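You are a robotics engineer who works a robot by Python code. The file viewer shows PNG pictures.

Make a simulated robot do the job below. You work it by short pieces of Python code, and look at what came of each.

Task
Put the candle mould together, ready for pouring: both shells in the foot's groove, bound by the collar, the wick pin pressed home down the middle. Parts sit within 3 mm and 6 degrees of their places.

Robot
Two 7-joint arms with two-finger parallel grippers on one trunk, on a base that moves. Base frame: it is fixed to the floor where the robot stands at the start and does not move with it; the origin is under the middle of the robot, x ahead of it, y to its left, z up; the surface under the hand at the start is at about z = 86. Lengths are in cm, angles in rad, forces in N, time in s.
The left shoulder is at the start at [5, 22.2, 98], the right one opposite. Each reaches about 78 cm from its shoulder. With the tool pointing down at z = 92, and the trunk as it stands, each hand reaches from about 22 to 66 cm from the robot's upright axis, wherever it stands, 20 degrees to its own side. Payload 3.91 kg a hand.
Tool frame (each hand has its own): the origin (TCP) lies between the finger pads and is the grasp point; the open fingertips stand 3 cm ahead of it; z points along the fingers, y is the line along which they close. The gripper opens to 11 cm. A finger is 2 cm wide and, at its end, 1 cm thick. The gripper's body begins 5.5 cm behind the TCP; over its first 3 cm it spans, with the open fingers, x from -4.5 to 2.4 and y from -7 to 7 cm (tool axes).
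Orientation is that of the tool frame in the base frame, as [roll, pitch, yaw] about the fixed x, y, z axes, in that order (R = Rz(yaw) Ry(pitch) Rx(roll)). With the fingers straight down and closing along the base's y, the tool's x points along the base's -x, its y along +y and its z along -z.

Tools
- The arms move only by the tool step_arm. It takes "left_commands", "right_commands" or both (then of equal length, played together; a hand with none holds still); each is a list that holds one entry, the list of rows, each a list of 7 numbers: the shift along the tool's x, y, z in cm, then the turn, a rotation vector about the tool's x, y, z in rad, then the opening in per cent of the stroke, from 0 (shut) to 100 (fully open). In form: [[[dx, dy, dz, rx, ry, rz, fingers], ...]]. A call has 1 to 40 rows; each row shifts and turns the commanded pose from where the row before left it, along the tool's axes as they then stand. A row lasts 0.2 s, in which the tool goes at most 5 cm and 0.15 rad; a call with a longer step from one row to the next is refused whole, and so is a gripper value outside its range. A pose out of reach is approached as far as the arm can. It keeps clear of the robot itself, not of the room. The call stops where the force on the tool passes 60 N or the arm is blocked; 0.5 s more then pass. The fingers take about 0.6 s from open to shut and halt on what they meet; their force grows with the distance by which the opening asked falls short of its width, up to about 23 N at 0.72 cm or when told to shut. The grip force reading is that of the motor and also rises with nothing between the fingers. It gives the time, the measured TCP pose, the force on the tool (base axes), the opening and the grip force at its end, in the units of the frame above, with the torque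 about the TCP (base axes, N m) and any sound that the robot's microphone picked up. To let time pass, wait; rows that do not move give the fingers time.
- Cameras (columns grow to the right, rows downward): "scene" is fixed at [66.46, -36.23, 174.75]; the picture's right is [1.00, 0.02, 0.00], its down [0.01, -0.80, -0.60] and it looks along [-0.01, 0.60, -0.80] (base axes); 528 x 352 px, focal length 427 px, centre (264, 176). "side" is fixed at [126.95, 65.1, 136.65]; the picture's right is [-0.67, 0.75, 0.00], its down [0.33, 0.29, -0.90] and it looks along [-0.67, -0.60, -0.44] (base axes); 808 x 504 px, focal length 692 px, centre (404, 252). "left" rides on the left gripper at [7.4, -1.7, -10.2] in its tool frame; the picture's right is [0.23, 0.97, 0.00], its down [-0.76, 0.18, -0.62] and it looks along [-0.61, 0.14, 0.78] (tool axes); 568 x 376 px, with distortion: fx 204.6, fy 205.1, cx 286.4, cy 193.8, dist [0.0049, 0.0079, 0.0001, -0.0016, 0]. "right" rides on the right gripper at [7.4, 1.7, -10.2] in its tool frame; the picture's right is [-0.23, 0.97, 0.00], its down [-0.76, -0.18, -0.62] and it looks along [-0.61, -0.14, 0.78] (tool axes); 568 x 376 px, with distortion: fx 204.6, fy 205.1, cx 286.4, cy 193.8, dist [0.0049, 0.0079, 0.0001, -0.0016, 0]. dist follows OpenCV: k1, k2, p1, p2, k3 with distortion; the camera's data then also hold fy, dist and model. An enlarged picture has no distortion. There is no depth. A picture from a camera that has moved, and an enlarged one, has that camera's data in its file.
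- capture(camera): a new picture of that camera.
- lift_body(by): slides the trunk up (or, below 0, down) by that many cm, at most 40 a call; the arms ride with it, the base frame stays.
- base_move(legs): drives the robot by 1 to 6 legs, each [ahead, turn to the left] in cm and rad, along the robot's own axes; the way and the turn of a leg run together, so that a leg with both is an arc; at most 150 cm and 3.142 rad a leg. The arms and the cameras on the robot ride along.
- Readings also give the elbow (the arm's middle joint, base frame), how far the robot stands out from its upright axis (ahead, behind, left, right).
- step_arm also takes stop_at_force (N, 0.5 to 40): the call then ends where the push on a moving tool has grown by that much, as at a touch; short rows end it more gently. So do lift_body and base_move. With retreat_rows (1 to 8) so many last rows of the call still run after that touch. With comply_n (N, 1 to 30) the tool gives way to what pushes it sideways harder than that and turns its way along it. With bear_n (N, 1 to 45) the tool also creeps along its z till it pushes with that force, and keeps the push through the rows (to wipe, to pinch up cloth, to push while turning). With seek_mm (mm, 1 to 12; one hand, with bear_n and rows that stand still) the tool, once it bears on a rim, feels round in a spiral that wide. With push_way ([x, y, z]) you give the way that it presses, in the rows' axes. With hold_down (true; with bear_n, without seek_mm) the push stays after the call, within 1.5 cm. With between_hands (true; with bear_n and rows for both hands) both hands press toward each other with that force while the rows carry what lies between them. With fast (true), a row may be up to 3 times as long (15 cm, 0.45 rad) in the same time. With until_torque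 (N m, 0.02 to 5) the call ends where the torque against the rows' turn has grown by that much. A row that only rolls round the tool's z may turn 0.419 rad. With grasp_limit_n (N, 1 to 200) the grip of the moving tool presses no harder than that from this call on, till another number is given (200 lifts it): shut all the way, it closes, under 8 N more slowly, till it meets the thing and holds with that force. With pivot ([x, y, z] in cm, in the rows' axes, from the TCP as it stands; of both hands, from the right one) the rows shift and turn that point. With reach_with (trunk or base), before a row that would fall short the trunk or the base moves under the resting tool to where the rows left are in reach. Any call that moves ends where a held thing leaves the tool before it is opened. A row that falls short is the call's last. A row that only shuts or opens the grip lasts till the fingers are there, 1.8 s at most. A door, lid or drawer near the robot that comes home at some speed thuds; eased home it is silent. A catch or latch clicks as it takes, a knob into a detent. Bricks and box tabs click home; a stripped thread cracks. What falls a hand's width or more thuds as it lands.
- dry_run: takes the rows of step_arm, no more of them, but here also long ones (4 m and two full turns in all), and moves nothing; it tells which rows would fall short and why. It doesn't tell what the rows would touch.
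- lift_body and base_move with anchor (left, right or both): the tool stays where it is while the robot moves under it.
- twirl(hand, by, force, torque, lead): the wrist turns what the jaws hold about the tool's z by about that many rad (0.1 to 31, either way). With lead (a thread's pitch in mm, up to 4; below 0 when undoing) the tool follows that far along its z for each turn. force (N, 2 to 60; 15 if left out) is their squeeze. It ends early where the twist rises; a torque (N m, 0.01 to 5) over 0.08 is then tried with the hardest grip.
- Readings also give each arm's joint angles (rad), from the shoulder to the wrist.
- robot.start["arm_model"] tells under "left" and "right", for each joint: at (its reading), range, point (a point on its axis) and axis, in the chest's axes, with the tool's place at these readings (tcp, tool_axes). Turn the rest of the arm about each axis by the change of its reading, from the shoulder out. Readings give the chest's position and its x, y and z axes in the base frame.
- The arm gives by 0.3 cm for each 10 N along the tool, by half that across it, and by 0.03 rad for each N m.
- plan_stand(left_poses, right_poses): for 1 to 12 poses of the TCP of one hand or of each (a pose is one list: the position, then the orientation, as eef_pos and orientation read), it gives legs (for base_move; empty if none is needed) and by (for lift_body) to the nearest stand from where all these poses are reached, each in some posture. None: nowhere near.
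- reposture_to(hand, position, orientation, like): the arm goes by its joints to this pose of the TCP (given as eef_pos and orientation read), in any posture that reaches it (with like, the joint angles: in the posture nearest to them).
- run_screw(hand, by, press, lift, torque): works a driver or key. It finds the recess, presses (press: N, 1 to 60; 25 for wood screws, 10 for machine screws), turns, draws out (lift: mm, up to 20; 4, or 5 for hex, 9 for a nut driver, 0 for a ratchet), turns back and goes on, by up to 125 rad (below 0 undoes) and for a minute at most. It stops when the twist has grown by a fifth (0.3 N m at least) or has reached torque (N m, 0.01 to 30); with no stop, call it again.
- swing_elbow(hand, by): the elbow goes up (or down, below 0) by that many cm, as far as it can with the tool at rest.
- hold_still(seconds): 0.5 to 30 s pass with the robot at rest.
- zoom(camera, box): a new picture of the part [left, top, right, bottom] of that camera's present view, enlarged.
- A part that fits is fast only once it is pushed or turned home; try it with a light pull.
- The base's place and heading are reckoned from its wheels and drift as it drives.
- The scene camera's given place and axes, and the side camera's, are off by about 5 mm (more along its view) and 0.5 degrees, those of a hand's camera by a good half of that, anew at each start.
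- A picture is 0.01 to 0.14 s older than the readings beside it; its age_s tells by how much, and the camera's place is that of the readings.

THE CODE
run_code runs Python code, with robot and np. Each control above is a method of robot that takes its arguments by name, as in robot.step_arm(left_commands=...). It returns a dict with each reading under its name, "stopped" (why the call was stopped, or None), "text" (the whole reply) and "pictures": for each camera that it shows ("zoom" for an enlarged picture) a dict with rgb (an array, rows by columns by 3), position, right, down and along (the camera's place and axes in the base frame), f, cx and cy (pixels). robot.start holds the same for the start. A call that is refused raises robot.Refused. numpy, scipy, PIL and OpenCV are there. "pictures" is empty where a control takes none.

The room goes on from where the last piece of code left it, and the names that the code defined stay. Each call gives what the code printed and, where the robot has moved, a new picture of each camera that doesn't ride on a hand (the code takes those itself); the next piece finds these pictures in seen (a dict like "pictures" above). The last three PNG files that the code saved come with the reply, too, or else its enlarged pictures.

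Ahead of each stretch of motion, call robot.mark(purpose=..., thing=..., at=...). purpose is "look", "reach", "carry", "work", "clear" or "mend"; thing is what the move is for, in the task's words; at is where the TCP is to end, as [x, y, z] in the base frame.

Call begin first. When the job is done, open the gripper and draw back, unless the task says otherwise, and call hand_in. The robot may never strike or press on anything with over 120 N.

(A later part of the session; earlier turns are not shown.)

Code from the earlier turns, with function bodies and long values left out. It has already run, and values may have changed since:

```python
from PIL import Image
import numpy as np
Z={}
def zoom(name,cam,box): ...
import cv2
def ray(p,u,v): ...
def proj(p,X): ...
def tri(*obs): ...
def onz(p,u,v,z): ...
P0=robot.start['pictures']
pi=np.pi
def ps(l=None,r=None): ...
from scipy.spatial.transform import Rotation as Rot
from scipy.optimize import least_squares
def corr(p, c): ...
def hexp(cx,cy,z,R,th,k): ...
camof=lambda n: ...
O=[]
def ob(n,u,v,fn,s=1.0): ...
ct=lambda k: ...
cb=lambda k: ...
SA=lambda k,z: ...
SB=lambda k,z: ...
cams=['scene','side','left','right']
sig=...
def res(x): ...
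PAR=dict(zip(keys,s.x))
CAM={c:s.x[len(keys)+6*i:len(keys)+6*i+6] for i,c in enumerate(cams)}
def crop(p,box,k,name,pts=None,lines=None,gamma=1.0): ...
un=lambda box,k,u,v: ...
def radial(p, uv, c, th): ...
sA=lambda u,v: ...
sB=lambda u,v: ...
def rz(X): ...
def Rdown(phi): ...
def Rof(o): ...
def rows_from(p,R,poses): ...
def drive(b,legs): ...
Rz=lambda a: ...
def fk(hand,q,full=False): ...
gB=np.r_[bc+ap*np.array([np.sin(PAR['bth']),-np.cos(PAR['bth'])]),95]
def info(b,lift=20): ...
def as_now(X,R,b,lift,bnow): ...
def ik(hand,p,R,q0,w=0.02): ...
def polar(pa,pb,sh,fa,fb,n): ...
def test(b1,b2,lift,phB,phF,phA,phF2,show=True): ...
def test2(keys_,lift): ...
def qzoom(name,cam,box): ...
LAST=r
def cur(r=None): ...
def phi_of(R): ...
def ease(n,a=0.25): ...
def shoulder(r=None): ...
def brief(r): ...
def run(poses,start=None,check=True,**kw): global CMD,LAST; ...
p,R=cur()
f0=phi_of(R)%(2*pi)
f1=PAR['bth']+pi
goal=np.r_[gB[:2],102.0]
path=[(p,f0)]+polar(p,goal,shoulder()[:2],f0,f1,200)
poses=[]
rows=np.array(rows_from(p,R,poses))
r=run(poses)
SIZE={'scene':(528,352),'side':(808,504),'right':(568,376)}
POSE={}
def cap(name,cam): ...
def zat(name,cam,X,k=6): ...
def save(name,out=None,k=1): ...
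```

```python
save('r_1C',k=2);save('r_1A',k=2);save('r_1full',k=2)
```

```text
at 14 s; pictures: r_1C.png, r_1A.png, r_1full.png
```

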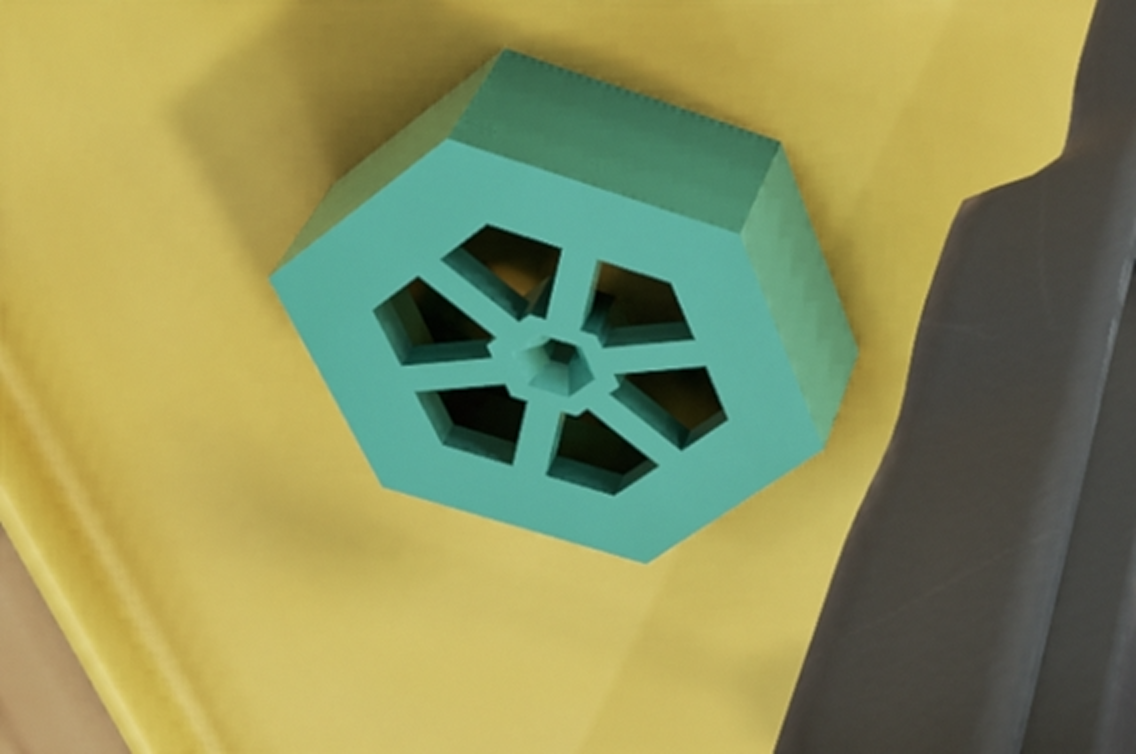

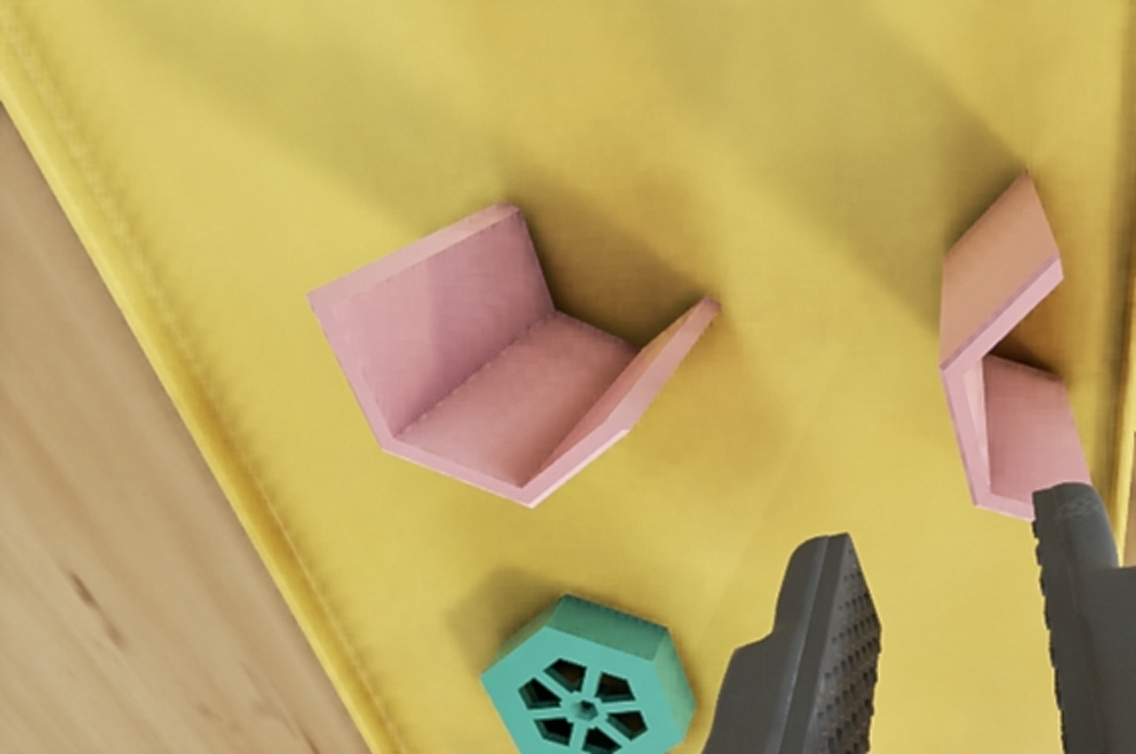

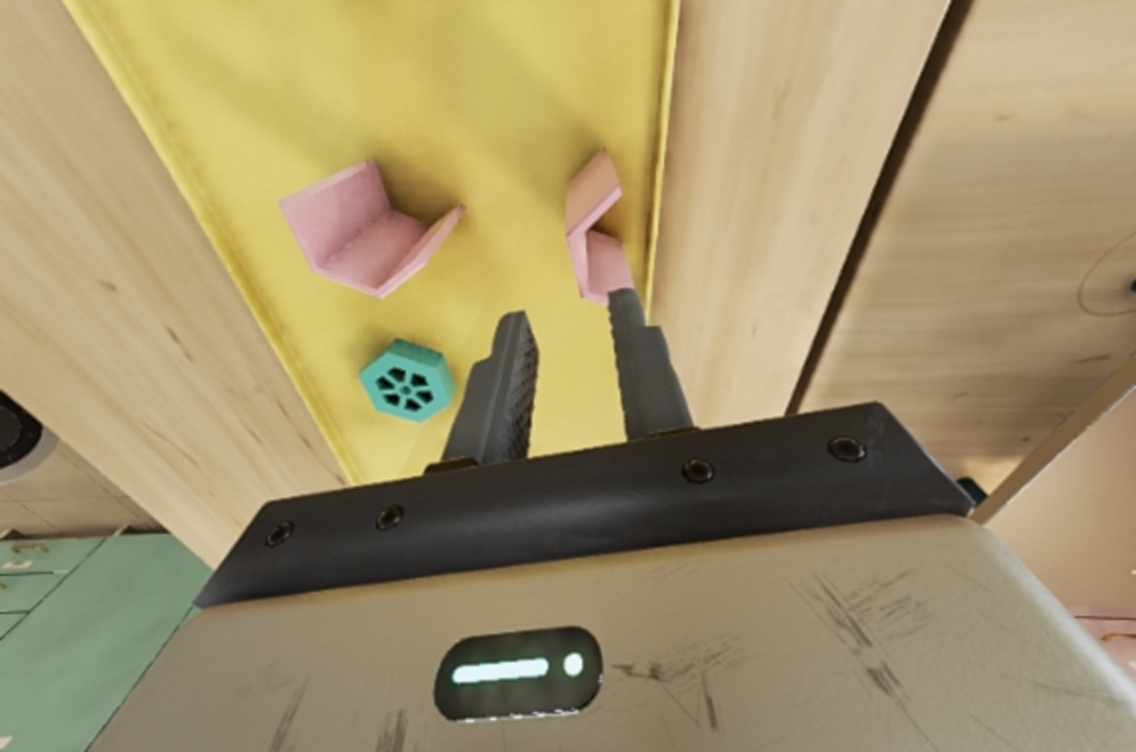

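```python
PAR.update(sRi=2.45,sch=0.08,pw=0.97,d1x=0,d1y=0,d1a=0)
HP={}   # hand pose id -> (p,R,opening,stand)
PIC={}  # hand picture -> pose id
PRI={'pw':(0.97,0.05),'sch':(0.08,0.05),'d1x':(0,1),'d1y':(0,1),'d1a':(0,0.02)}
STAND={1:np.array([7.54,10.2,0])}
def addpose(i,name,stand,pics):
    (p,R),o=POSE[name];HP[i]=(p,R,o,stand)
    for n in pics: PIC[n]=i
    for j,s in enumerate([.05,.05,.07,.002,.002,.002]): PAR[f'e{i}_{j}']=0;PRI[f'e{i}_{j}']=(0,s)
def drift(P,s):
    Q=Rz(P[f'd{s}a']);c=STAND[s];return Q,c-Q@c+[P[f'd{s}x'],P[f'd{s}y'],0]
def hand(P,i):
    p,R,o,s=HP[i];Q,t=drift(P,s);e=np.array([P[f'e{i}_{j}'] for j in range(6)])
    return Q@p+t+e[:3],Rot.from_rotvec(e[3:]).as_matrix()@Q@R
def camw(P,C,n):
    q=corr(Z[n],C[camof(n)])
    if n in PIC:
        p,R=HP[PIC[n]][:2];pw,Rw=hand(P,PIC[n]);Q=Rw@R.T
        q['position']=pw+Q@(q['position']-p)
        for k in ['right','down','along']: q[k]=Q@q[k]
    return q
def FT(i,sx,sy,dy=0,z=3.0):
    def f(P):
        p,R=P['H'][i];return p+R@[sx*P['pw'],sy*(HP[i][2]/2+dy),z]
    return f
def solve(show=2.0):
    global PAR,CAM,PP
    keys=[k for k in PAR];names=set(o[0] for o in O)
    def unpack(x):
        P=dict(zip(keys,x));C={c:x[len(keys)+6*i:len(keys)+6*i+6] for i,c in enumerate(cams)}
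        P['H']={i:hand(P,i) for i in HP};return P,C
    def res(x):
        P,C=unpack(x);Q={n:camw(P,C,n) for n in names}
        r=[(proj(Q[n],fn(P))[0]-[u,v])/s for n,u,v,fn,s in O]
        return np.concatenate(r+[C[c]/sig[c] for c in cams]+[[(P[k]-m)/s for k,(m,s) in PRI.items()]])
    s=least_squares(res,np.r_[[PAR[k] for k in keys],np.concatenate([CAM[c] for c in cams])],loss='soft_l1',x_scale='jac',max_nfev=25)
    PP,CAM=unpack(s.x);PAR={k:PP[k] for k in keys}
    print({k:round(float(v),3) for k,v in PAR.items() if not k.startswith('e')});print(CAM)
    r=res(s.x)[:2*len(O)].reshape(-1,2);print('rms',np.sqrt((r**2).mean()))
    for o,e in zip(O,r):
        if np.abs(e).max()>show: print(o[:3],e)
addpose(1,'r_1',1,['r_1','r_1C','r_1A','r_1full'])
def ob2(n,u,v,fn,s=1.0): ob(n,u/2,v/2,fn,s)
SAi=lambda k:(lambda P:hexp(P['ax'],P['ay'],P['sz']+P['sch'],P['sRi'],P['ath'],-k))
SBi=lambda k:(lambda P:hexp(P['bx'],P['by'],P['sz']+P['sch'],P['sRi'],P['bth'],-k))
ob2('r_1',332,517,FT(1,1,-1),2);ob2('r_1',381,655,FT(1,-1,-1),2);ob2('r_1',597,459,FT(1,1,1),2)
ob2('r_1',642,152,SBi(3));ob2('r_1',498,290,SBi(2));ob2('r_1',537,460,SBi(1));ob2('r_1',635,113,SB(3,'sz'));ob2('r_1',463,279,SB(2,'sz'));ob2('r_1',513,478,SB(1,'sz'));ob2('r_1',471,120,SB(2,'tz'),2)
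for k,uv in enumerate([(211,452),(302,384),(463,412)]): ob('side_1',*uv,SBi(k),1.5)
for k,uv in enumerate([(180,452),(287,370),(476,402)]): ob('side_1',*uv,SB(k,'sz'),2)
ob('side_1',560,38,SAi(2),1.5);ob('side_1',703,71,SAi(3),1.5);ob('side_1',518,166,SAi(0),1.5);ob('side_1',719,66,SA(3,'sz'),1.5);ob('side_1',498,180,SA(0,'sz'),1.5)
ob('side_1',364,270,FT(1,0,1,0.85,2.97),2)
ob2('sc_1',583,260,FT(1,1,1));ob2('sc_1',626,317,FT(1,-1,1));ob2('sc_1',497,358,FT(1,-1,-1))
ob2('sc_1',684,460,SB(0,'sz'));ob2('sc_1',553,452,SB(1,'sz'));ob2('sc_1',490,371,SB(2,'sz'));ob2('sc_1',141,508,SA(1,'sz'));ob2('sc_1',233,444,SA(0,'sz'))
for k,uv in enumerate([(823,450),(741,233),(448,139),(270,277),(383,486),(647,564)]): ob2('r_1C',*uv,ct(k))
for k,uv in enumerate([(859,350),(779,140),(505,48)]): ob2('r_1C',*uv,cb(k))
ob2('r_1A',393,437,SAi(2));ob2('r_1A',523,487,SAi(1));ob2('r_1A',308,295,SA(3,'sz'));ob2('r_1A',383,449,SA(2,'sz'));ob2('r_1A',532,507,SA(1,'sz'))
import time;t=time.time();solve();print(time.time()-t)
p,R=PP['H'][1]
ap=(PAR['sR']+PAR['sRi'])/2*np.cos(pi/6)
wB=np.r_[np.array([PAR['bx'],PAR['by']])+ap*np.array([np.sin(PAR['bth']),-np.cos(PAR['bth'])]),PAR['sz']+PAR['sch']]
print('wall top in tool',R.T@(wB-p),'yaw diff',PAR['bth']+pi-phi_of(R))
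```

```text
{'fx': 88.917, 'fy': -2.061, 'fth': -0.272, 'fz': 88.392, 'fRo': 3.915, 'fRc': 3.138, 'fRp': 2.182, 'fzp': 87.71, 'cx': 66.634, 'cy': 29.361, 'cth': -0.198, 'cz': 88.375, 'cR': 3.392, 'tz': 86.425, 'ax': 67.361, 'ay': 43.507, 'ath': -0.235, 'bx': 78.596, 'by': 45.08, 'bth': -1.12, 'sR': 2.851, 'sz': 95.258, 'px': 73.385, 'py': 20.326, 'pz': 98.27, 'pbz': 90.36, 'sRi': 2.409, 'sch': 0.066, 'pw': 0.95, 'd1x': -0.274, 'd1y': -0.128, 'd1a': -0.008}
{'scene': array([-0.275, -0.22 ,  0.78 , -0.002, -0.008, -0.006]), 'side': array([ 0.092,  0.043,  0.405, -0.007, -0.006, -0.002]), 'left': array([ 0.079, -0.047,  0.215,  0.003,  0.001,  0.001]), 'right': array([ 0.207, -0.003,  0.015,  0.003, -0.003,  0.001])}
rms 0.7895317135938963
('sc_foot', 174, 127) [-2.455 -0.547]
('l_parts', 105, 187) [-0.623  2.667]
('r_parts', 68, 141) [ 2.216 -0.294]
('side_shells', 418, 103) [0.456 2.434]
('r_1', 166.0, 258.5) [ 2.762 -0.961]
('sc_1', 245.0, 185.5) [-0.555 -2.399]
2.6109297275543213
wall top in tool [0.636 0.389 6.528] yaw diff 0.00683314291573156
at 14 s; pictures: none, as the robot has not moved
```

```python
PAR['po']=0.05;PRI['po']=(0.05,0.05)
def FT(i,sx,sy,dy=None,z=3.0):
    def f(P):
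        p,R=P['H'][i];return p+R@[sx*P['pw'],sy*(HP[i][2]/2+(P['po'] if dy is None else dy)),z]
    return f
rep={('r_1',166.0):FT(1,1,-1),('r_1',190.5):FT(1,-1,-1),('r_1',298.5):FT(1,1,1),('sc_1',291.5):FT(1,1,1),('sc_1',313.0):FT(1,-1,1),('sc_1',248.5):FT(1,-1,-1)}
O[:]=[(o[0],o[1],o[2],rep.get((o[0],o[1]),o[3]),o[4]) for o in O]
solve()
def w2o(X,R,s,P=None):
    Q,t=drift(P or PP,s);return Q.T@(np.array(X)-t),Q.T@R
def wall(P,k): return np.r_[np.array([P[k+'x'],P[k+'y']])+ap*np.array([np.sin(P[k+'th']),-np.cos(P[k+'th'])]),P['sz']+P['sch']]
pw,Rw=PP['H'][1];rel=Rw.T@(wall(PP,'b')-pw);print(rel)
p,R=cur();goal=p+R@rel-[0,0,0.7];fg=phi_of(R)+PP['bth']+pi-phi_of(Rw)
poses=[]
for s in ease(8):
    l=min(1,s/0.4);X=p+(goal-p)*[l,l,s];poses.append((X,Rdown(fg),27-7*s))
robot.mark(purpose='reach',thing='far shell',at=list(map(float,goal)))
r=run(poses)
zat('r_2','right',cur()[0]+[0.5,0.3,-2],2.5);zat('side_2','side',cur()[0]+[0,0,-3],4.5);save('r_2',k=2);save('side_2')
```

```text
{'fx': 88.945, 'fy': -2.075, 'fth': -0.272, 'fz': 88.38, 'fRo': 3.918, 'fRc': 3.14, 'fRp': 2.184, 'fzp': 87.697, 'cx': 66.66, 'cy': 29.375, 'cth': -0.198, 'cz': 88.369, 'cR': 3.395, 'tz': 86.418, 'ax': 67.391, 'ay': 43.529, 'ath': -0.235, 'bx': 78.635, 'by': 45.101, 'bth': -1.12, 'sR': 2.853, 'sz': 95.256, 'px': 73.411, 'py': 20.331, 'pz': 98.266, 'pbz': 90.352, 'sRi': 2.41, 'sch': 0.066, 'pw': 0.953, 'd1x': -0.241, 'd1y': -0.135, 'd1a': -0.008, 'po': 0.084}
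{'scene': array([-0.294, -0.2  ,  0.73 , -0.002, -0.007, -0.006]), 'side': array([ 0.062,  0.057,  0.34 , -0.007, -0.005, -0.002]), 'left': array([ 0.086, -0.039,  0.207,  0.003,  0.001,  0.001]), 'right': array([ 0.227, -0.   , -0.007,  0.003, -0.003,  0.001])}
rms 0.743071367668742
('sc_foot', 174, 127) [-2.454 -0.541]
('l_parts', 105, 187) [-0.619  2.659]
('r_parts', 68, 141) [ 2.106 -0.275]
('side_shells', 418, 103) [0.462 2.43 ]
('sc_1', 245.0, 185.5) [-0.555 -2.401]
[0.638 0.406 6.522]
stopped None | t 16.2 pos [75.61 46.29 98.07] ori [3.132, -0.018, 2.045] phi 117.17 F [-4.9, 10.9, 57.2] M [-0.48, 0.56, -0.15] open 2.26 0.1 q [2.489, 1.89, -2.046, 0.862, -2.019, 1.702, -1.18] chest [7.09, 9.85, 120.07]
   right joints allow a turn about the tool's z of [4.189, -1.745]
aim [76.573 44.767 94.588] 116.27
at 16 s; pictures: scene, side, r_2.png, side_2.png
```

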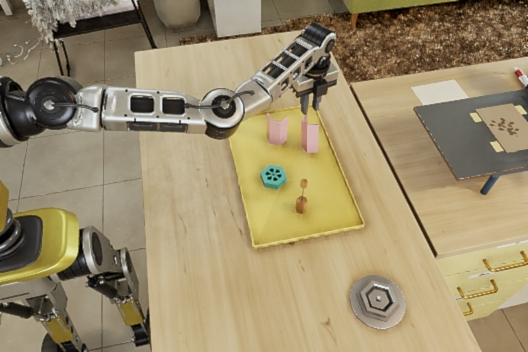

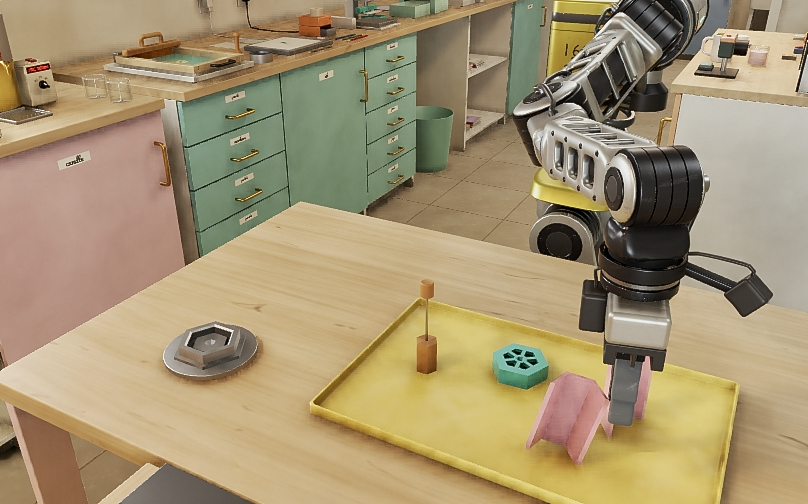

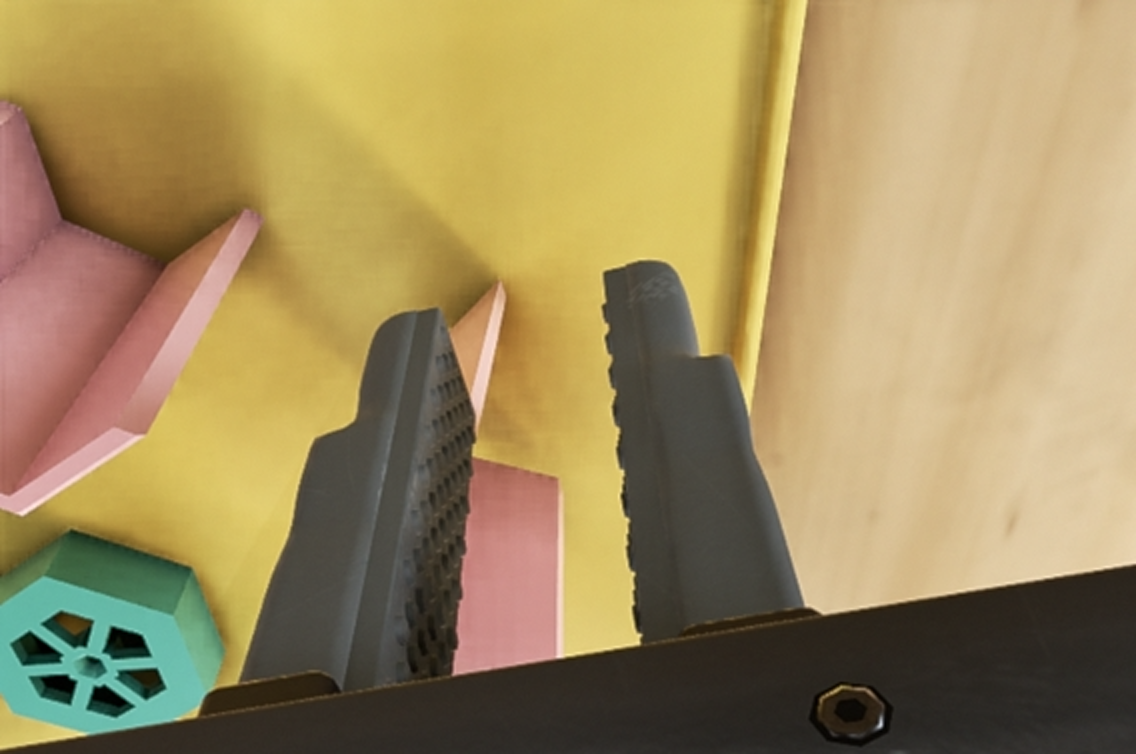

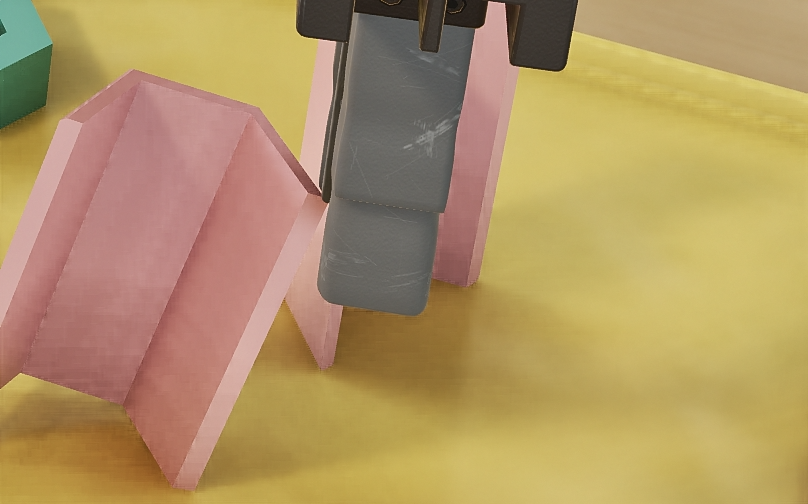

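```python
print(LAST['text'])
c=robot.capture(camera='side');print(c['text'])
Image.fromarray(c['pictures']['side']['rgb']).save('a.png')
c=robot.capture(camera='right');print(c['text']);print({k:v for k,v in c['pictures']['right'].items() if k!='rgb'})
Image.fromarray(c['pictures']['right']['rgb']).save('b.png')
qzoom('tmp','scene',[240,80,372,168]);save('tmp','c',2)
print(np.array(rows_from(p,R,poses)))
print({k:v for k,v in Z['r_2'].items() if k!='rgb'})
```

```text
clock: 16.2
left_eef_pos: [-30.23, 40.75, 134.39]
left_orientation: [-3.134, -0.001, -1.284]
left_force: [-0.4, 0.2, 0.0]
left_moment: [0.01, 0.02, 0.0]
left_opening: 11.01
left_finger_force: 0.1
left_joint angles: [2.611, 0.7, -2.035, 1.323, 2.257, -2.007, 0.593]
left_elbow: [-35.97, 16.15, 140.4]
right_eef_pos: [75.61, 46.29, 98.07]
right_orientation: [3.132, -0.018, 2.045]
right_force: [-4.9, 10.9, 57.2]
right_moment: [-0.48, 0.56, -0.15]
right_opening: 2.26
right_finger_force: 0.1
right_joint angles: [2.489, 1.89, -2.046, 0.862, -2.019, 1.702, -1.18]
right_elbow: [56.14, 25.53, 113.6]
right joints allow a turn about the tool's z of: [4.189, -1.745]
trunk travel left (down, up): [-44.2, 4.0]
robot x, y, heading: [7.54, 10.22, 1.852]
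stands out: [44.7, 29.3, 47.9, 81.4]
chest position: [7.09, 9.85, 120.07]
chest axes: [[-0.2805, 0.9598, 0.0001], [-0.9598, -0.2805, -0.0072], [-0.0069, -0.0022, 1.0]]
taken
taken
{'position': array([ 73.73,  53.47, 108.5 ]), 'right': array([0.97 , 0.242, 0.005]), 'down': array([ 0.189, -0.769,  0.61 ]), 'along': array([ 0.152, -0.591, -0.792]), 'f': 204.6, 'cx': 286.4, 'cy': 193.8, 'fy': 205.1, 'dist': array([ 0.005,  0.008,  0.   , -0.002,  0.   ]), 'model': 'radial', 'age_s': 0.029}
[[ 0.087  0.056  0.395  0.001  0.001 -0.006 26.617]
 [ 0.209  0.138  0.959  0.     0.     0.    25.688]
 [ 0.246  0.162  1.128  0.     0.     0.    24.594]
 [ 0.088  0.058  1.128  0.     0.     0.    23.5  ]
 [ 0.     0.     1.128  0.     0.     0.    22.406]
 [ 0.     0.     1.128  0.     0.     0.    21.312]
 [ 0.     0.     0.959  0.     0.     0.    20.383]
 [ 0.     0.     0.395  0.     0.     0.    20.   ]]
{'position': array([ 73.73,  53.47, 108.5 ]), 'right': array([0.97 , 0.242, 0.005]), 'down': array([ 0.189, -0.769,  0.61 ]), 'along': array([ 0.152, -0.591, -0.792]), 'f': 510.7, 'cx': 269.4, 'cy': 252.3, 'age_s': 0.029}
at 16 s; pictures: a.png, b.png, c.png
```

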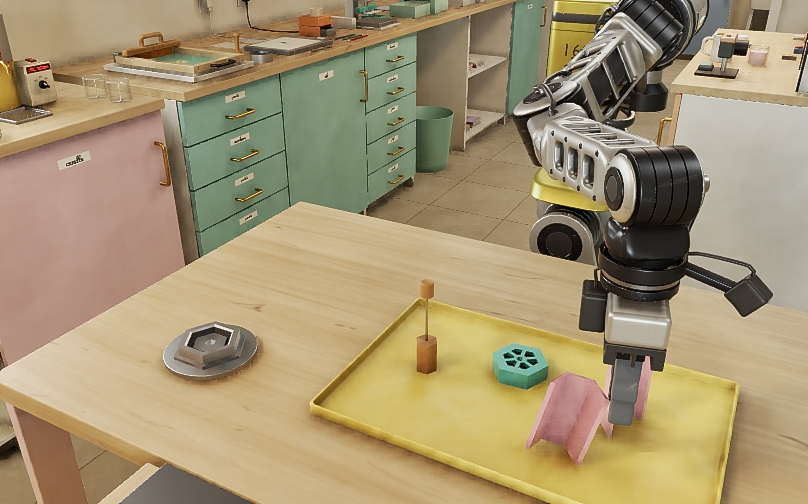

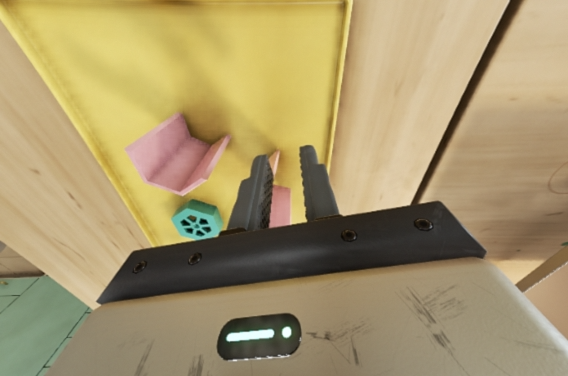

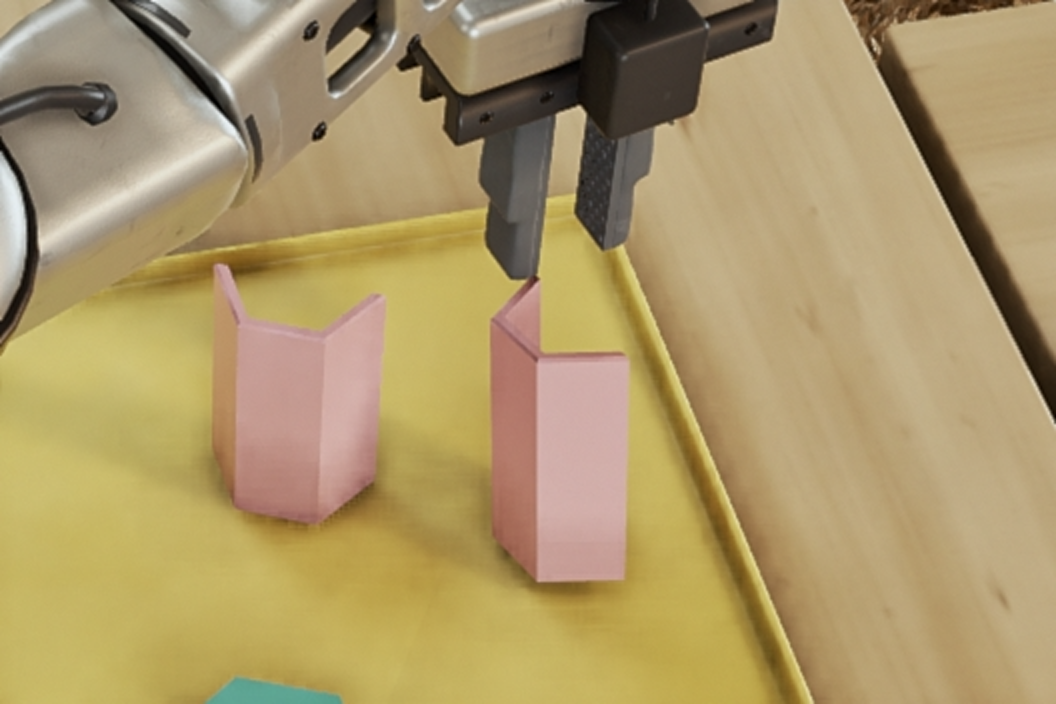

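```python
Z['sc_2']=Z['tmp']
def shell_pt(k,top,inner=False):
    Rr=PP['sRi'] if inner else PP['sR'];H=PP['sz']-PP['tz']
    return np.array([Rr*np.cos(-k*pi/3),Rr*np.sin(-k*pi/3),(H+(PP['sch'] if inner else 0)) if top else 0])
def fit6(obs,x0,cams_=None):
    Q={n:(cams_ or {}).get(n) or camw(PP,CAM,n) for n in set(o[0] for o in obs)}
    def f(x):
        R=Rot.from_euler('zxy',x[3:]).as_matrix()
        return np.concatenate([proj(Q[n],x[:3]+R@X)[0]-[u,v] for n,u,v,X in obs])
    s=least_squares(f,x0,loss='soft_l1');print('fit',s.x,'rms',np.sqrt((s.fun**2).mean()))
    return s.x[:3],Rot.from_euler('zxy',s.x[3:]).as_matrix()
obs=[('side_2',60,121,shell_pt(0,1)),('side_2',133,70,shell_pt(1,1)),('side_2',261,108,shell_pt(2,1)),('side_2',81,123,shell_pt(0,1,1)),('side_2',307,193,shell_pt(3,1,1)),('side_2',197,488,shell_pt(3,0)),('side_2',122,404,shell_pt(2,0,1)),('side_2',20,373,shell_pt(1,0,1)),
('sc_2',628/2,361/2,shell_pt(0,1)),('sc_2',538/2,360/2,shell_pt(1,1)),('sc_2',490/2,321/2,shell_pt(2,1)),('sc_2',624/2,579/2,shell_pt(0,0)),('sc_2',537/2,581/2,shell_pt(1,0)),('sc_2',493/2,536/2,shell_pt(2,0))]
c,S=fit6(obs,[77,41,87,-1.1,0,0])
for k in range(4): print(k,c+S@shell_pt(k,0),c+S@shell_pt(k,1))
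Q,tt=drift(PP,1);pm,Rm=cur()
print('finger corner now',Q@(pm+Rm@[-1,-1.13,3])+tt,'at aim',Q@(CMD[0]+CMD[1]@[-1,-1.13,3])+tt)
sh=shoulder()
def ok(d): return 'every row' in robot.dry_run(right_commands=[[[float(v) for v in d]+[0,0,0,20]]])['text']
for d in [np.array([1.,0,0]),np.array([-1.,0,0]),np.array([0,0,1.]),np.array([0,1.,0])]:
    lo,hi=0,40
    for _ in range(9):
        m=(lo+hi)/2
        if ok(d*m): lo=m
        else: hi=m
    print(d,lo,'reach if from measured',np.linalg.norm(pm+Rm@(d*lo-[0,0,19])-sh),'if from aim',np.linalg.norm(CMD[0]+CMD[1]@(d*lo-[0,0,19])-sh))
```

```text
fit [76.974 40.145 86.887 -1.055 -0.193 -0.073] rms 1.4456224398669293
0 [78.343 37.71  87.465] [77.707 39.408 96.115]
1 [75.498 37.731 87.252] [74.863 39.429 95.901]
2 [74.13  40.166 86.673] [73.494 41.864 95.323]
3 [75.606 42.58  86.308] [74.97  44.278 94.958]
finger corner now [75.081 44.302 95.042] at aim [76.009 42.719 91.588]
[1. 0. 0.] 22.265625 reach if from measured 59.105541471569836 if from aim 59.527636310426374
[-1.  0.  0.] 21.328125 reach if from measured 58.747339260055796 if from aim 59.56173213325568
[0. 0. 1.] 16.71875 reach if from measured 58.308649045813546 if from aim 59.769225721876275
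[0. 1. 0.] 4.296875 reach if from measured 59.032857409757234 if from aim 59.68210195481164
at 16 s; pictures: scene, side
```

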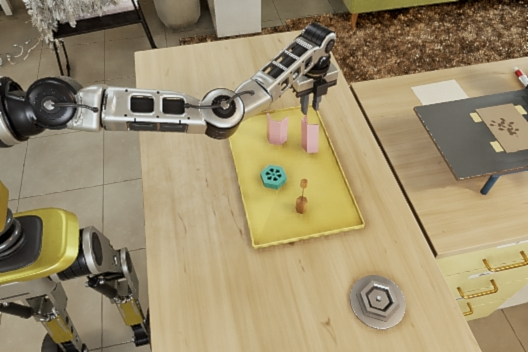

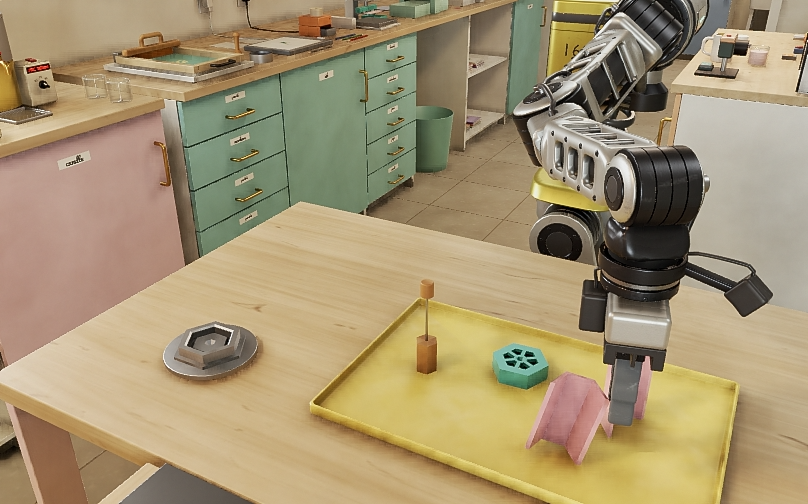

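```python
a,Ra=CMD
poses=[]
for s in np.linspace(0,1,13)[1:]:
    poses.append((a+np.array([-0.29,-0.12,4.0])*s,Ra,20))
b=poses[-1][0]
poses+=[(b+[0,0,0.4],Ra,20),(b+[0,0,1.0],Ra,20),(b+[0,0,1.8],Ra,20)]
g,Rg=w2o([75.02,38.98,100.6],Rdown(-1.055+pi),1)
for s in ease(5):
    X=b+(g-b)*s;X[2]=100.9;poses.append((X,Rdown(phi_of(Ra)+(phi_of(Rg)-phi_of(Ra))*s),20))
robot.mark(purpose='mend',thing='far shell',at=list(map(float,poses[-1][0])))
r=run(poses,start=CMD)
zat('r_3','right',cur()[0]+[1,0.5,-7],2.8);zat('side_3','side',[76,39.5,93.5],3.5);zat('sc_3','scene',[76,39.5,93.5],6);save('r_3',k=2);save('side_3');save('sc_3',k=2)
```

```text
stopped None | t 20.7 pos [ 74.85  39.56 101.12] ori [3.138, -0.003, 2.096] phi 120.09 F [0.5, 0.1, -0.4] M [0.0, 0.02, 0.02] open 2.26 0.0 q [2.107, 2.082, -1.651, 1.196, -1.962, 1.826, -1.166] chest [7.6, 10.09, 119.93]
   right joints allow a turn about the tool's z of [4.189, -1.745]
aim [ 75.042  39.624 100.9  ] 119.98
at 21 s; pictures: scene, side, r_3.png, side_3.png, sc_3.png
```

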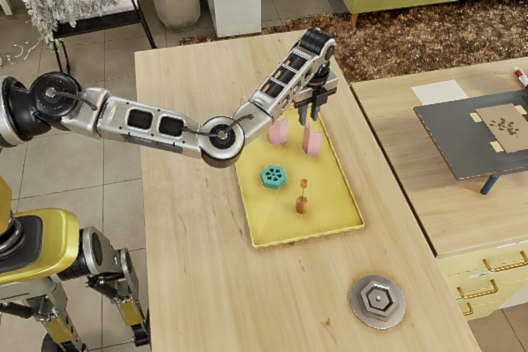

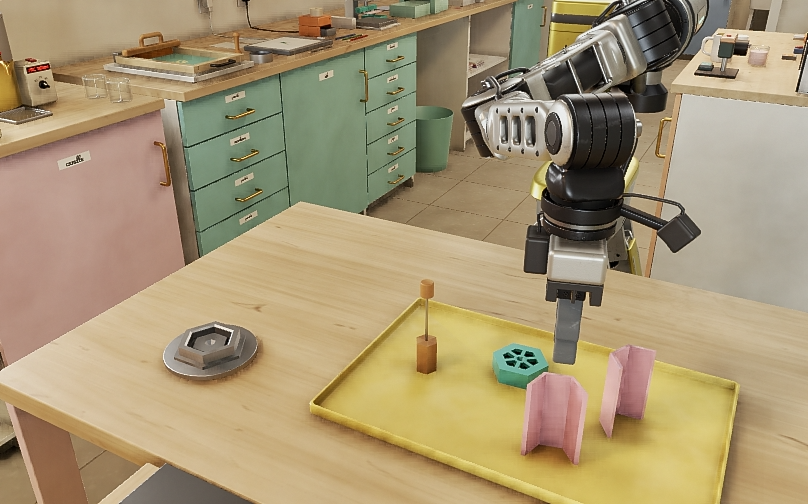

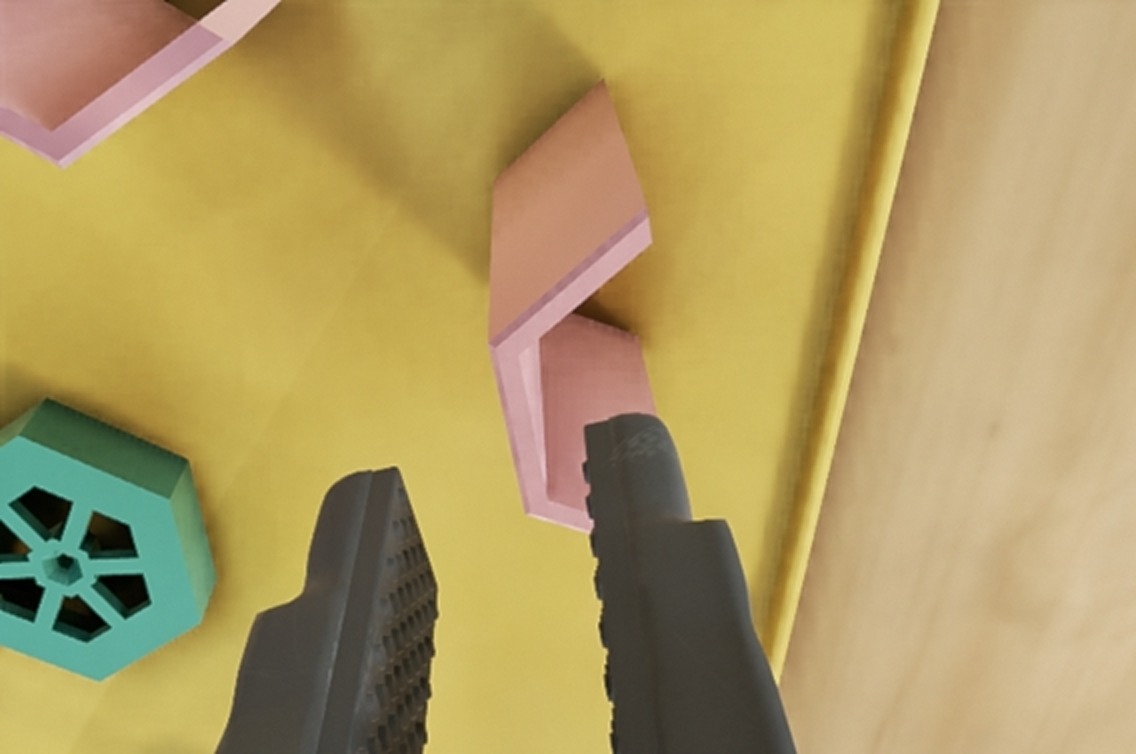

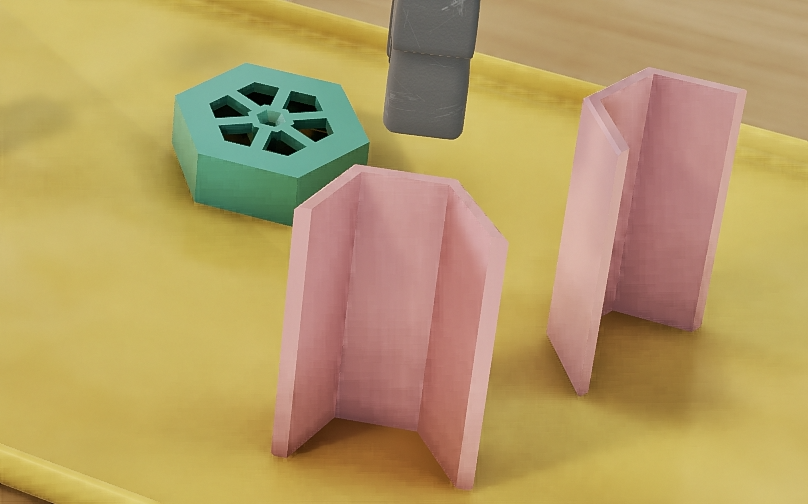

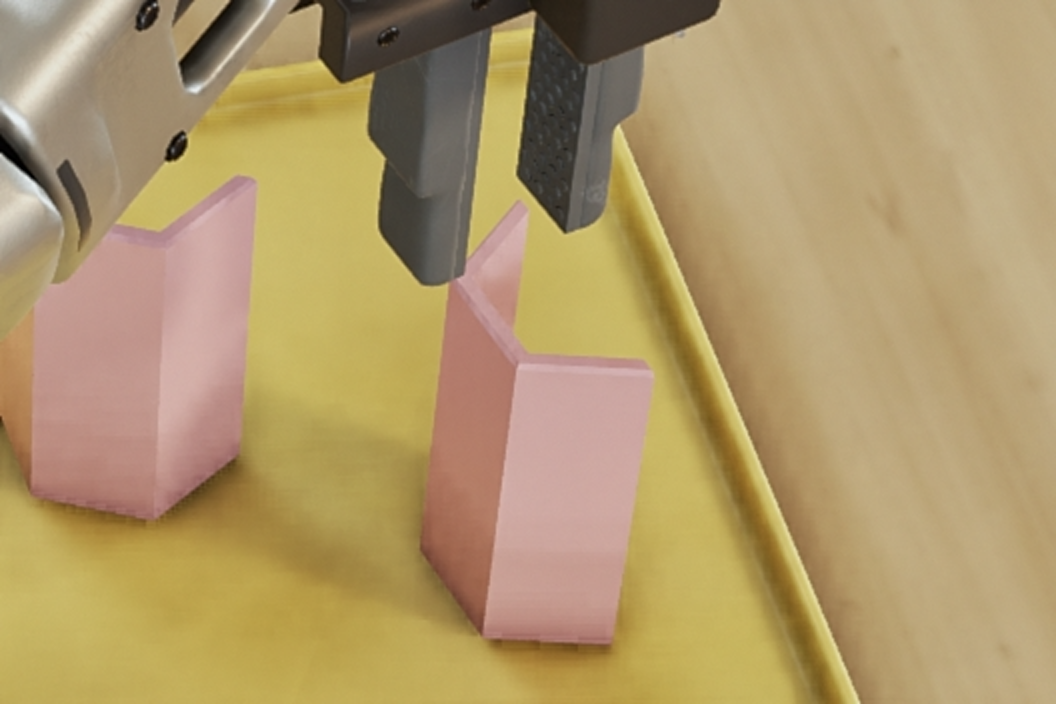

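```python
addpose(3,'r_3',1,['r_3'])
PAR.update(b2x=77.0,b2y=40.1,b2th=-1.1)
def SH(n,k,z,inner=False):
    return lambda P:hexp(P[n+'x'],P[n+'y'],P[z]+(P['sch'] if inner and z=='sz' else 0),P['sRi'] if inner else P['sR'],P[n+'th'],-k)
ob2('r_3',397,467,FT(3,1,-1),2);ob2('r_3',438,589,FT(3,-1,-1),2);ob2('r_3',584,425,FT(3,1,1),2)
ob2('r_3',652,241,SH('b2',3,'sz',1));ob2('r_3',520,353,SH('b2',2,'sz',1));ob2('r_3',549,500,SH('b2',1,'sz',1));ob2('r_3',646,206,SH('b2',3,'sz'));ob2('r_3',488,343,SH('b2',2,'sz'));ob2('r_3',526,515,SH('b2',1,'sz'));ob2('r_3',495,180,SH('b2',2,'tz'),2)
ob2('r_3',168,498,ct(1));ob2('r_3',19,434,ct(2));ob2('r_3',102,682,ct(5));ob2('r_3',47,398,cb(2));ob2('r_3',189,460,cb(1))
ob('side_3',294,208,SH('b2',0,'sz'));ob('side_3',356,164,SH('b2',1,'sz'),1.5);ob('side_3',458,181,SH('b2',2,'sz'),1.5);ob('side_3',508,245,SH('b2',3,'sz'));ob('side_3',271,453,SH('b2',0,'tz'),1.5);ob('side_3',472,488,SH('b2',3,'tz'),1.5)
ob('side_3',422,135,FT(3,0,1,0.85,2.97),1.5)
ob2('sc_3',517,172,FT(3,1,1));ob2('sc_3',566,233,FT(3,-1,1));ob2('sc_3',464,274,FT(3,-1,-1))
ob2('sc_3',654,372,SH('b2',0,'sz'));ob2('sc_3',517,365,SH('b2',1,'sz'));ob2('sc_3',612,643,SH('b2',0,'tz'));ob2('sc_3',483,637,SH('b2',1,'tz'));ob2('sc_3',420,549,SH('b2',2,'tz'))
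solve()
pw,Rw=PP['H'][3];rel=Rw.T@(wall(PP,'b2')-pw);print(rel,PP['b2th']+pi-phi_of(Rw))
```

```text
{'fx': 88.942, 'fy': -2.079, 'fth': -0.272, 'fz': 88.382, 'fRo': 3.918, 'fRc': 3.139, 'fRp': 2.184, 'fzp': 87.699, 'cx': 66.66, 'cy': 29.375, 'cth': -0.199, 'cz': 88.383, 'cR': 3.395, 'tz': 86.442, 'ax': 67.383, 'ay': 43.525, 'ath': -0.236, 'bx': 78.626, 'by': 45.095, 'bth': -1.119, 'sR': 2.856, 'sz': 95.286, 'px': 73.407, 'py': 20.326, 'pz': 98.281, 'pbz': 90.364, 'sRi': 2.407, 'sch': 0.062, 'pw': 0.963, 'd1x': -0.283, 'd1y': 0.014, 'd1a': -0.01, 'po': 0.087, 'b2x': 77.136, 'b2y': 39.907, 'b2th': -1.097}
{'scene': array([-0.302, -0.17 ,  0.709, -0.001, -0.007, -0.006]), 'side': array([ 0.042, -0.014,  0.336, -0.008, -0.005, -0.002]), 'left': array([ 0.086, -0.032,  0.212,  0.002,  0.001,  0.001]), 'right': array([ 0.141,  0.029, -0.05 ,  0.004, -0.003,  0.001])}
rms 0.8272587457744108
('sc_foot', 174, 127) [-2.433 -0.535]
('l_parts', 105, 187) [-0.624  2.581]
('r_parts', 138, 112) [2.076 0.562]
('r_parts', 68, 141) [ 2.476 -0.211]
('side_shells', 418, 103) [0.408 2.306]
('r_parts', 303, 130) [-2.014 -1.011]
('r_1', 166.0, 258.5) [ 2.369 -1.037]
('r_1', 298.5, 229.5) [ 2.096 -0.8  ]
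('sc_1', 245.0, 185.5) [-0.801 -2.481]
('r_3', 198.5, 233.5) [-2.635  0.355]
('r_3', 219.0, 294.5) [-2.435  0.749]
('r_3', 292.0, 212.5) [-2.266  0.558]
('side_3', 508, 245) [-0.396 -2.558]
('side_3', 422, 135) [ 0.378 -2.576]
[-0.238  0.252  5.73 ] -0.03999334911649122
at 21 s; pictures: none, as the robot has not moved
```

```python
cap('r_3full','right')
def shift(a,b,box,m=6):
    A=cv2.cvtColor(a,cv2.COLOR_RGB2GRAY).astype(np.float32);B=cv2.cvtColor(b,cv2.COLOR_RGB2GRAY).astype(np.float32)
    l,t,r,bo=box;k=4
    T=cv2.resize(A[t:bo,l:r],None,fx=k,fy=k,interpolation=cv2.INTER_CUBIC);S=cv2.resize(B[t-m:bo+m,l-m:r+m],None,fx=k,fy=k,interpolation=cv2.INTER_CUBIC)
    _,v,_,xy=cv2.minMaxLoc(cv2.matchTemplate(S,T,cv2.TM_CCOEFF_NORMED));return np.array(xy)/k-m,round(v,3)
for box in [(338,225,360,247),(412,214,436,236),(184,248,206,270),(215,310,305,362)]:
    print(shift(Z['r_1full']['rgb'],Z['r_3full']['rgb'],box),shift(P0['right']['rgb'],Z['r_3full']['rgb'],box))
print(shift(P0['side']['rgb'],seen['side']['rgb'],(160,315,265,385)),shift(P0['scene']['rgb'],seen['scene']['rgb'],(345,270,412,335)))
def intool(n):
    q=corr(Z[n],CAM['right']);(p,R),o=POSE[n]
    q['position']=R.T@(q['position']-p)
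    for k in ['right','down','along']: q[k]=R.T@q[k]
    return q
for n,pts in [('r_1',[(332,517),(381,655),(597,459)]),('r_1A',[(847,533),(882,628),(1032,493)]),('r_2',[(438,308),(475,420),(603,272)]),('r_3',[(397,467),(438,589),(584,425)])]:
    q=intool(n);print(n,POSE[n][1],q['position'],q['f'],q['cx'],q['cy'],[onz(q,u/2,v/2,3)[:2] for u,v in pts])
Image.fromarray(np.concatenate([Z['r_1full']['rgb'],Z['r_3full']['rgb']],0)).resize((1136,1504),Image.BICUBIC).save('a.png')
```

```text
(array([0., 0.]), 0.978) (array([0.  , 0.25]), 0.646)
(array([0., 0.]), 0.981) (array([0.25, 0.  ]), 0.747)
(array([0., 0.]), 0.985) (array([0.5, 0. ]), 0.766)
(array([0., 0.]), 0.991) (array([0., 0.]), 0.953)
(array([0., 0.]), 0.993) (array([0., 0.]), 0.98)
r_1 2.89 [  7.413   1.729 -10.514] 653.3 243.3 381.5 [array([ 0.937, -1.654]), array([-1.014, -1.634]), array([0.946, 1.435])]
r_1A 2.89 [  7.413   1.729 -10.514] 453.9 477.5 351.6 [array([ 0.927, -1.667]), array([-1.012, -1.627]), array([0.928, 1.436])]
r_2 2.26 [  7.41    1.844 -10.339] 510.7 269.4 252.3 [array([ 0.949, -1.202]), array([-1.049, -1.201]), array([0.956, 1.231])]
r_3 2.26 [  7.249   1.899 -10.109] 573.2 255.0 343.7 [array([ 0.951, -1.081]), array([-0.946, -1.074]), array([0.966, 1.332])]
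at 21 s; pictures: a.png
```

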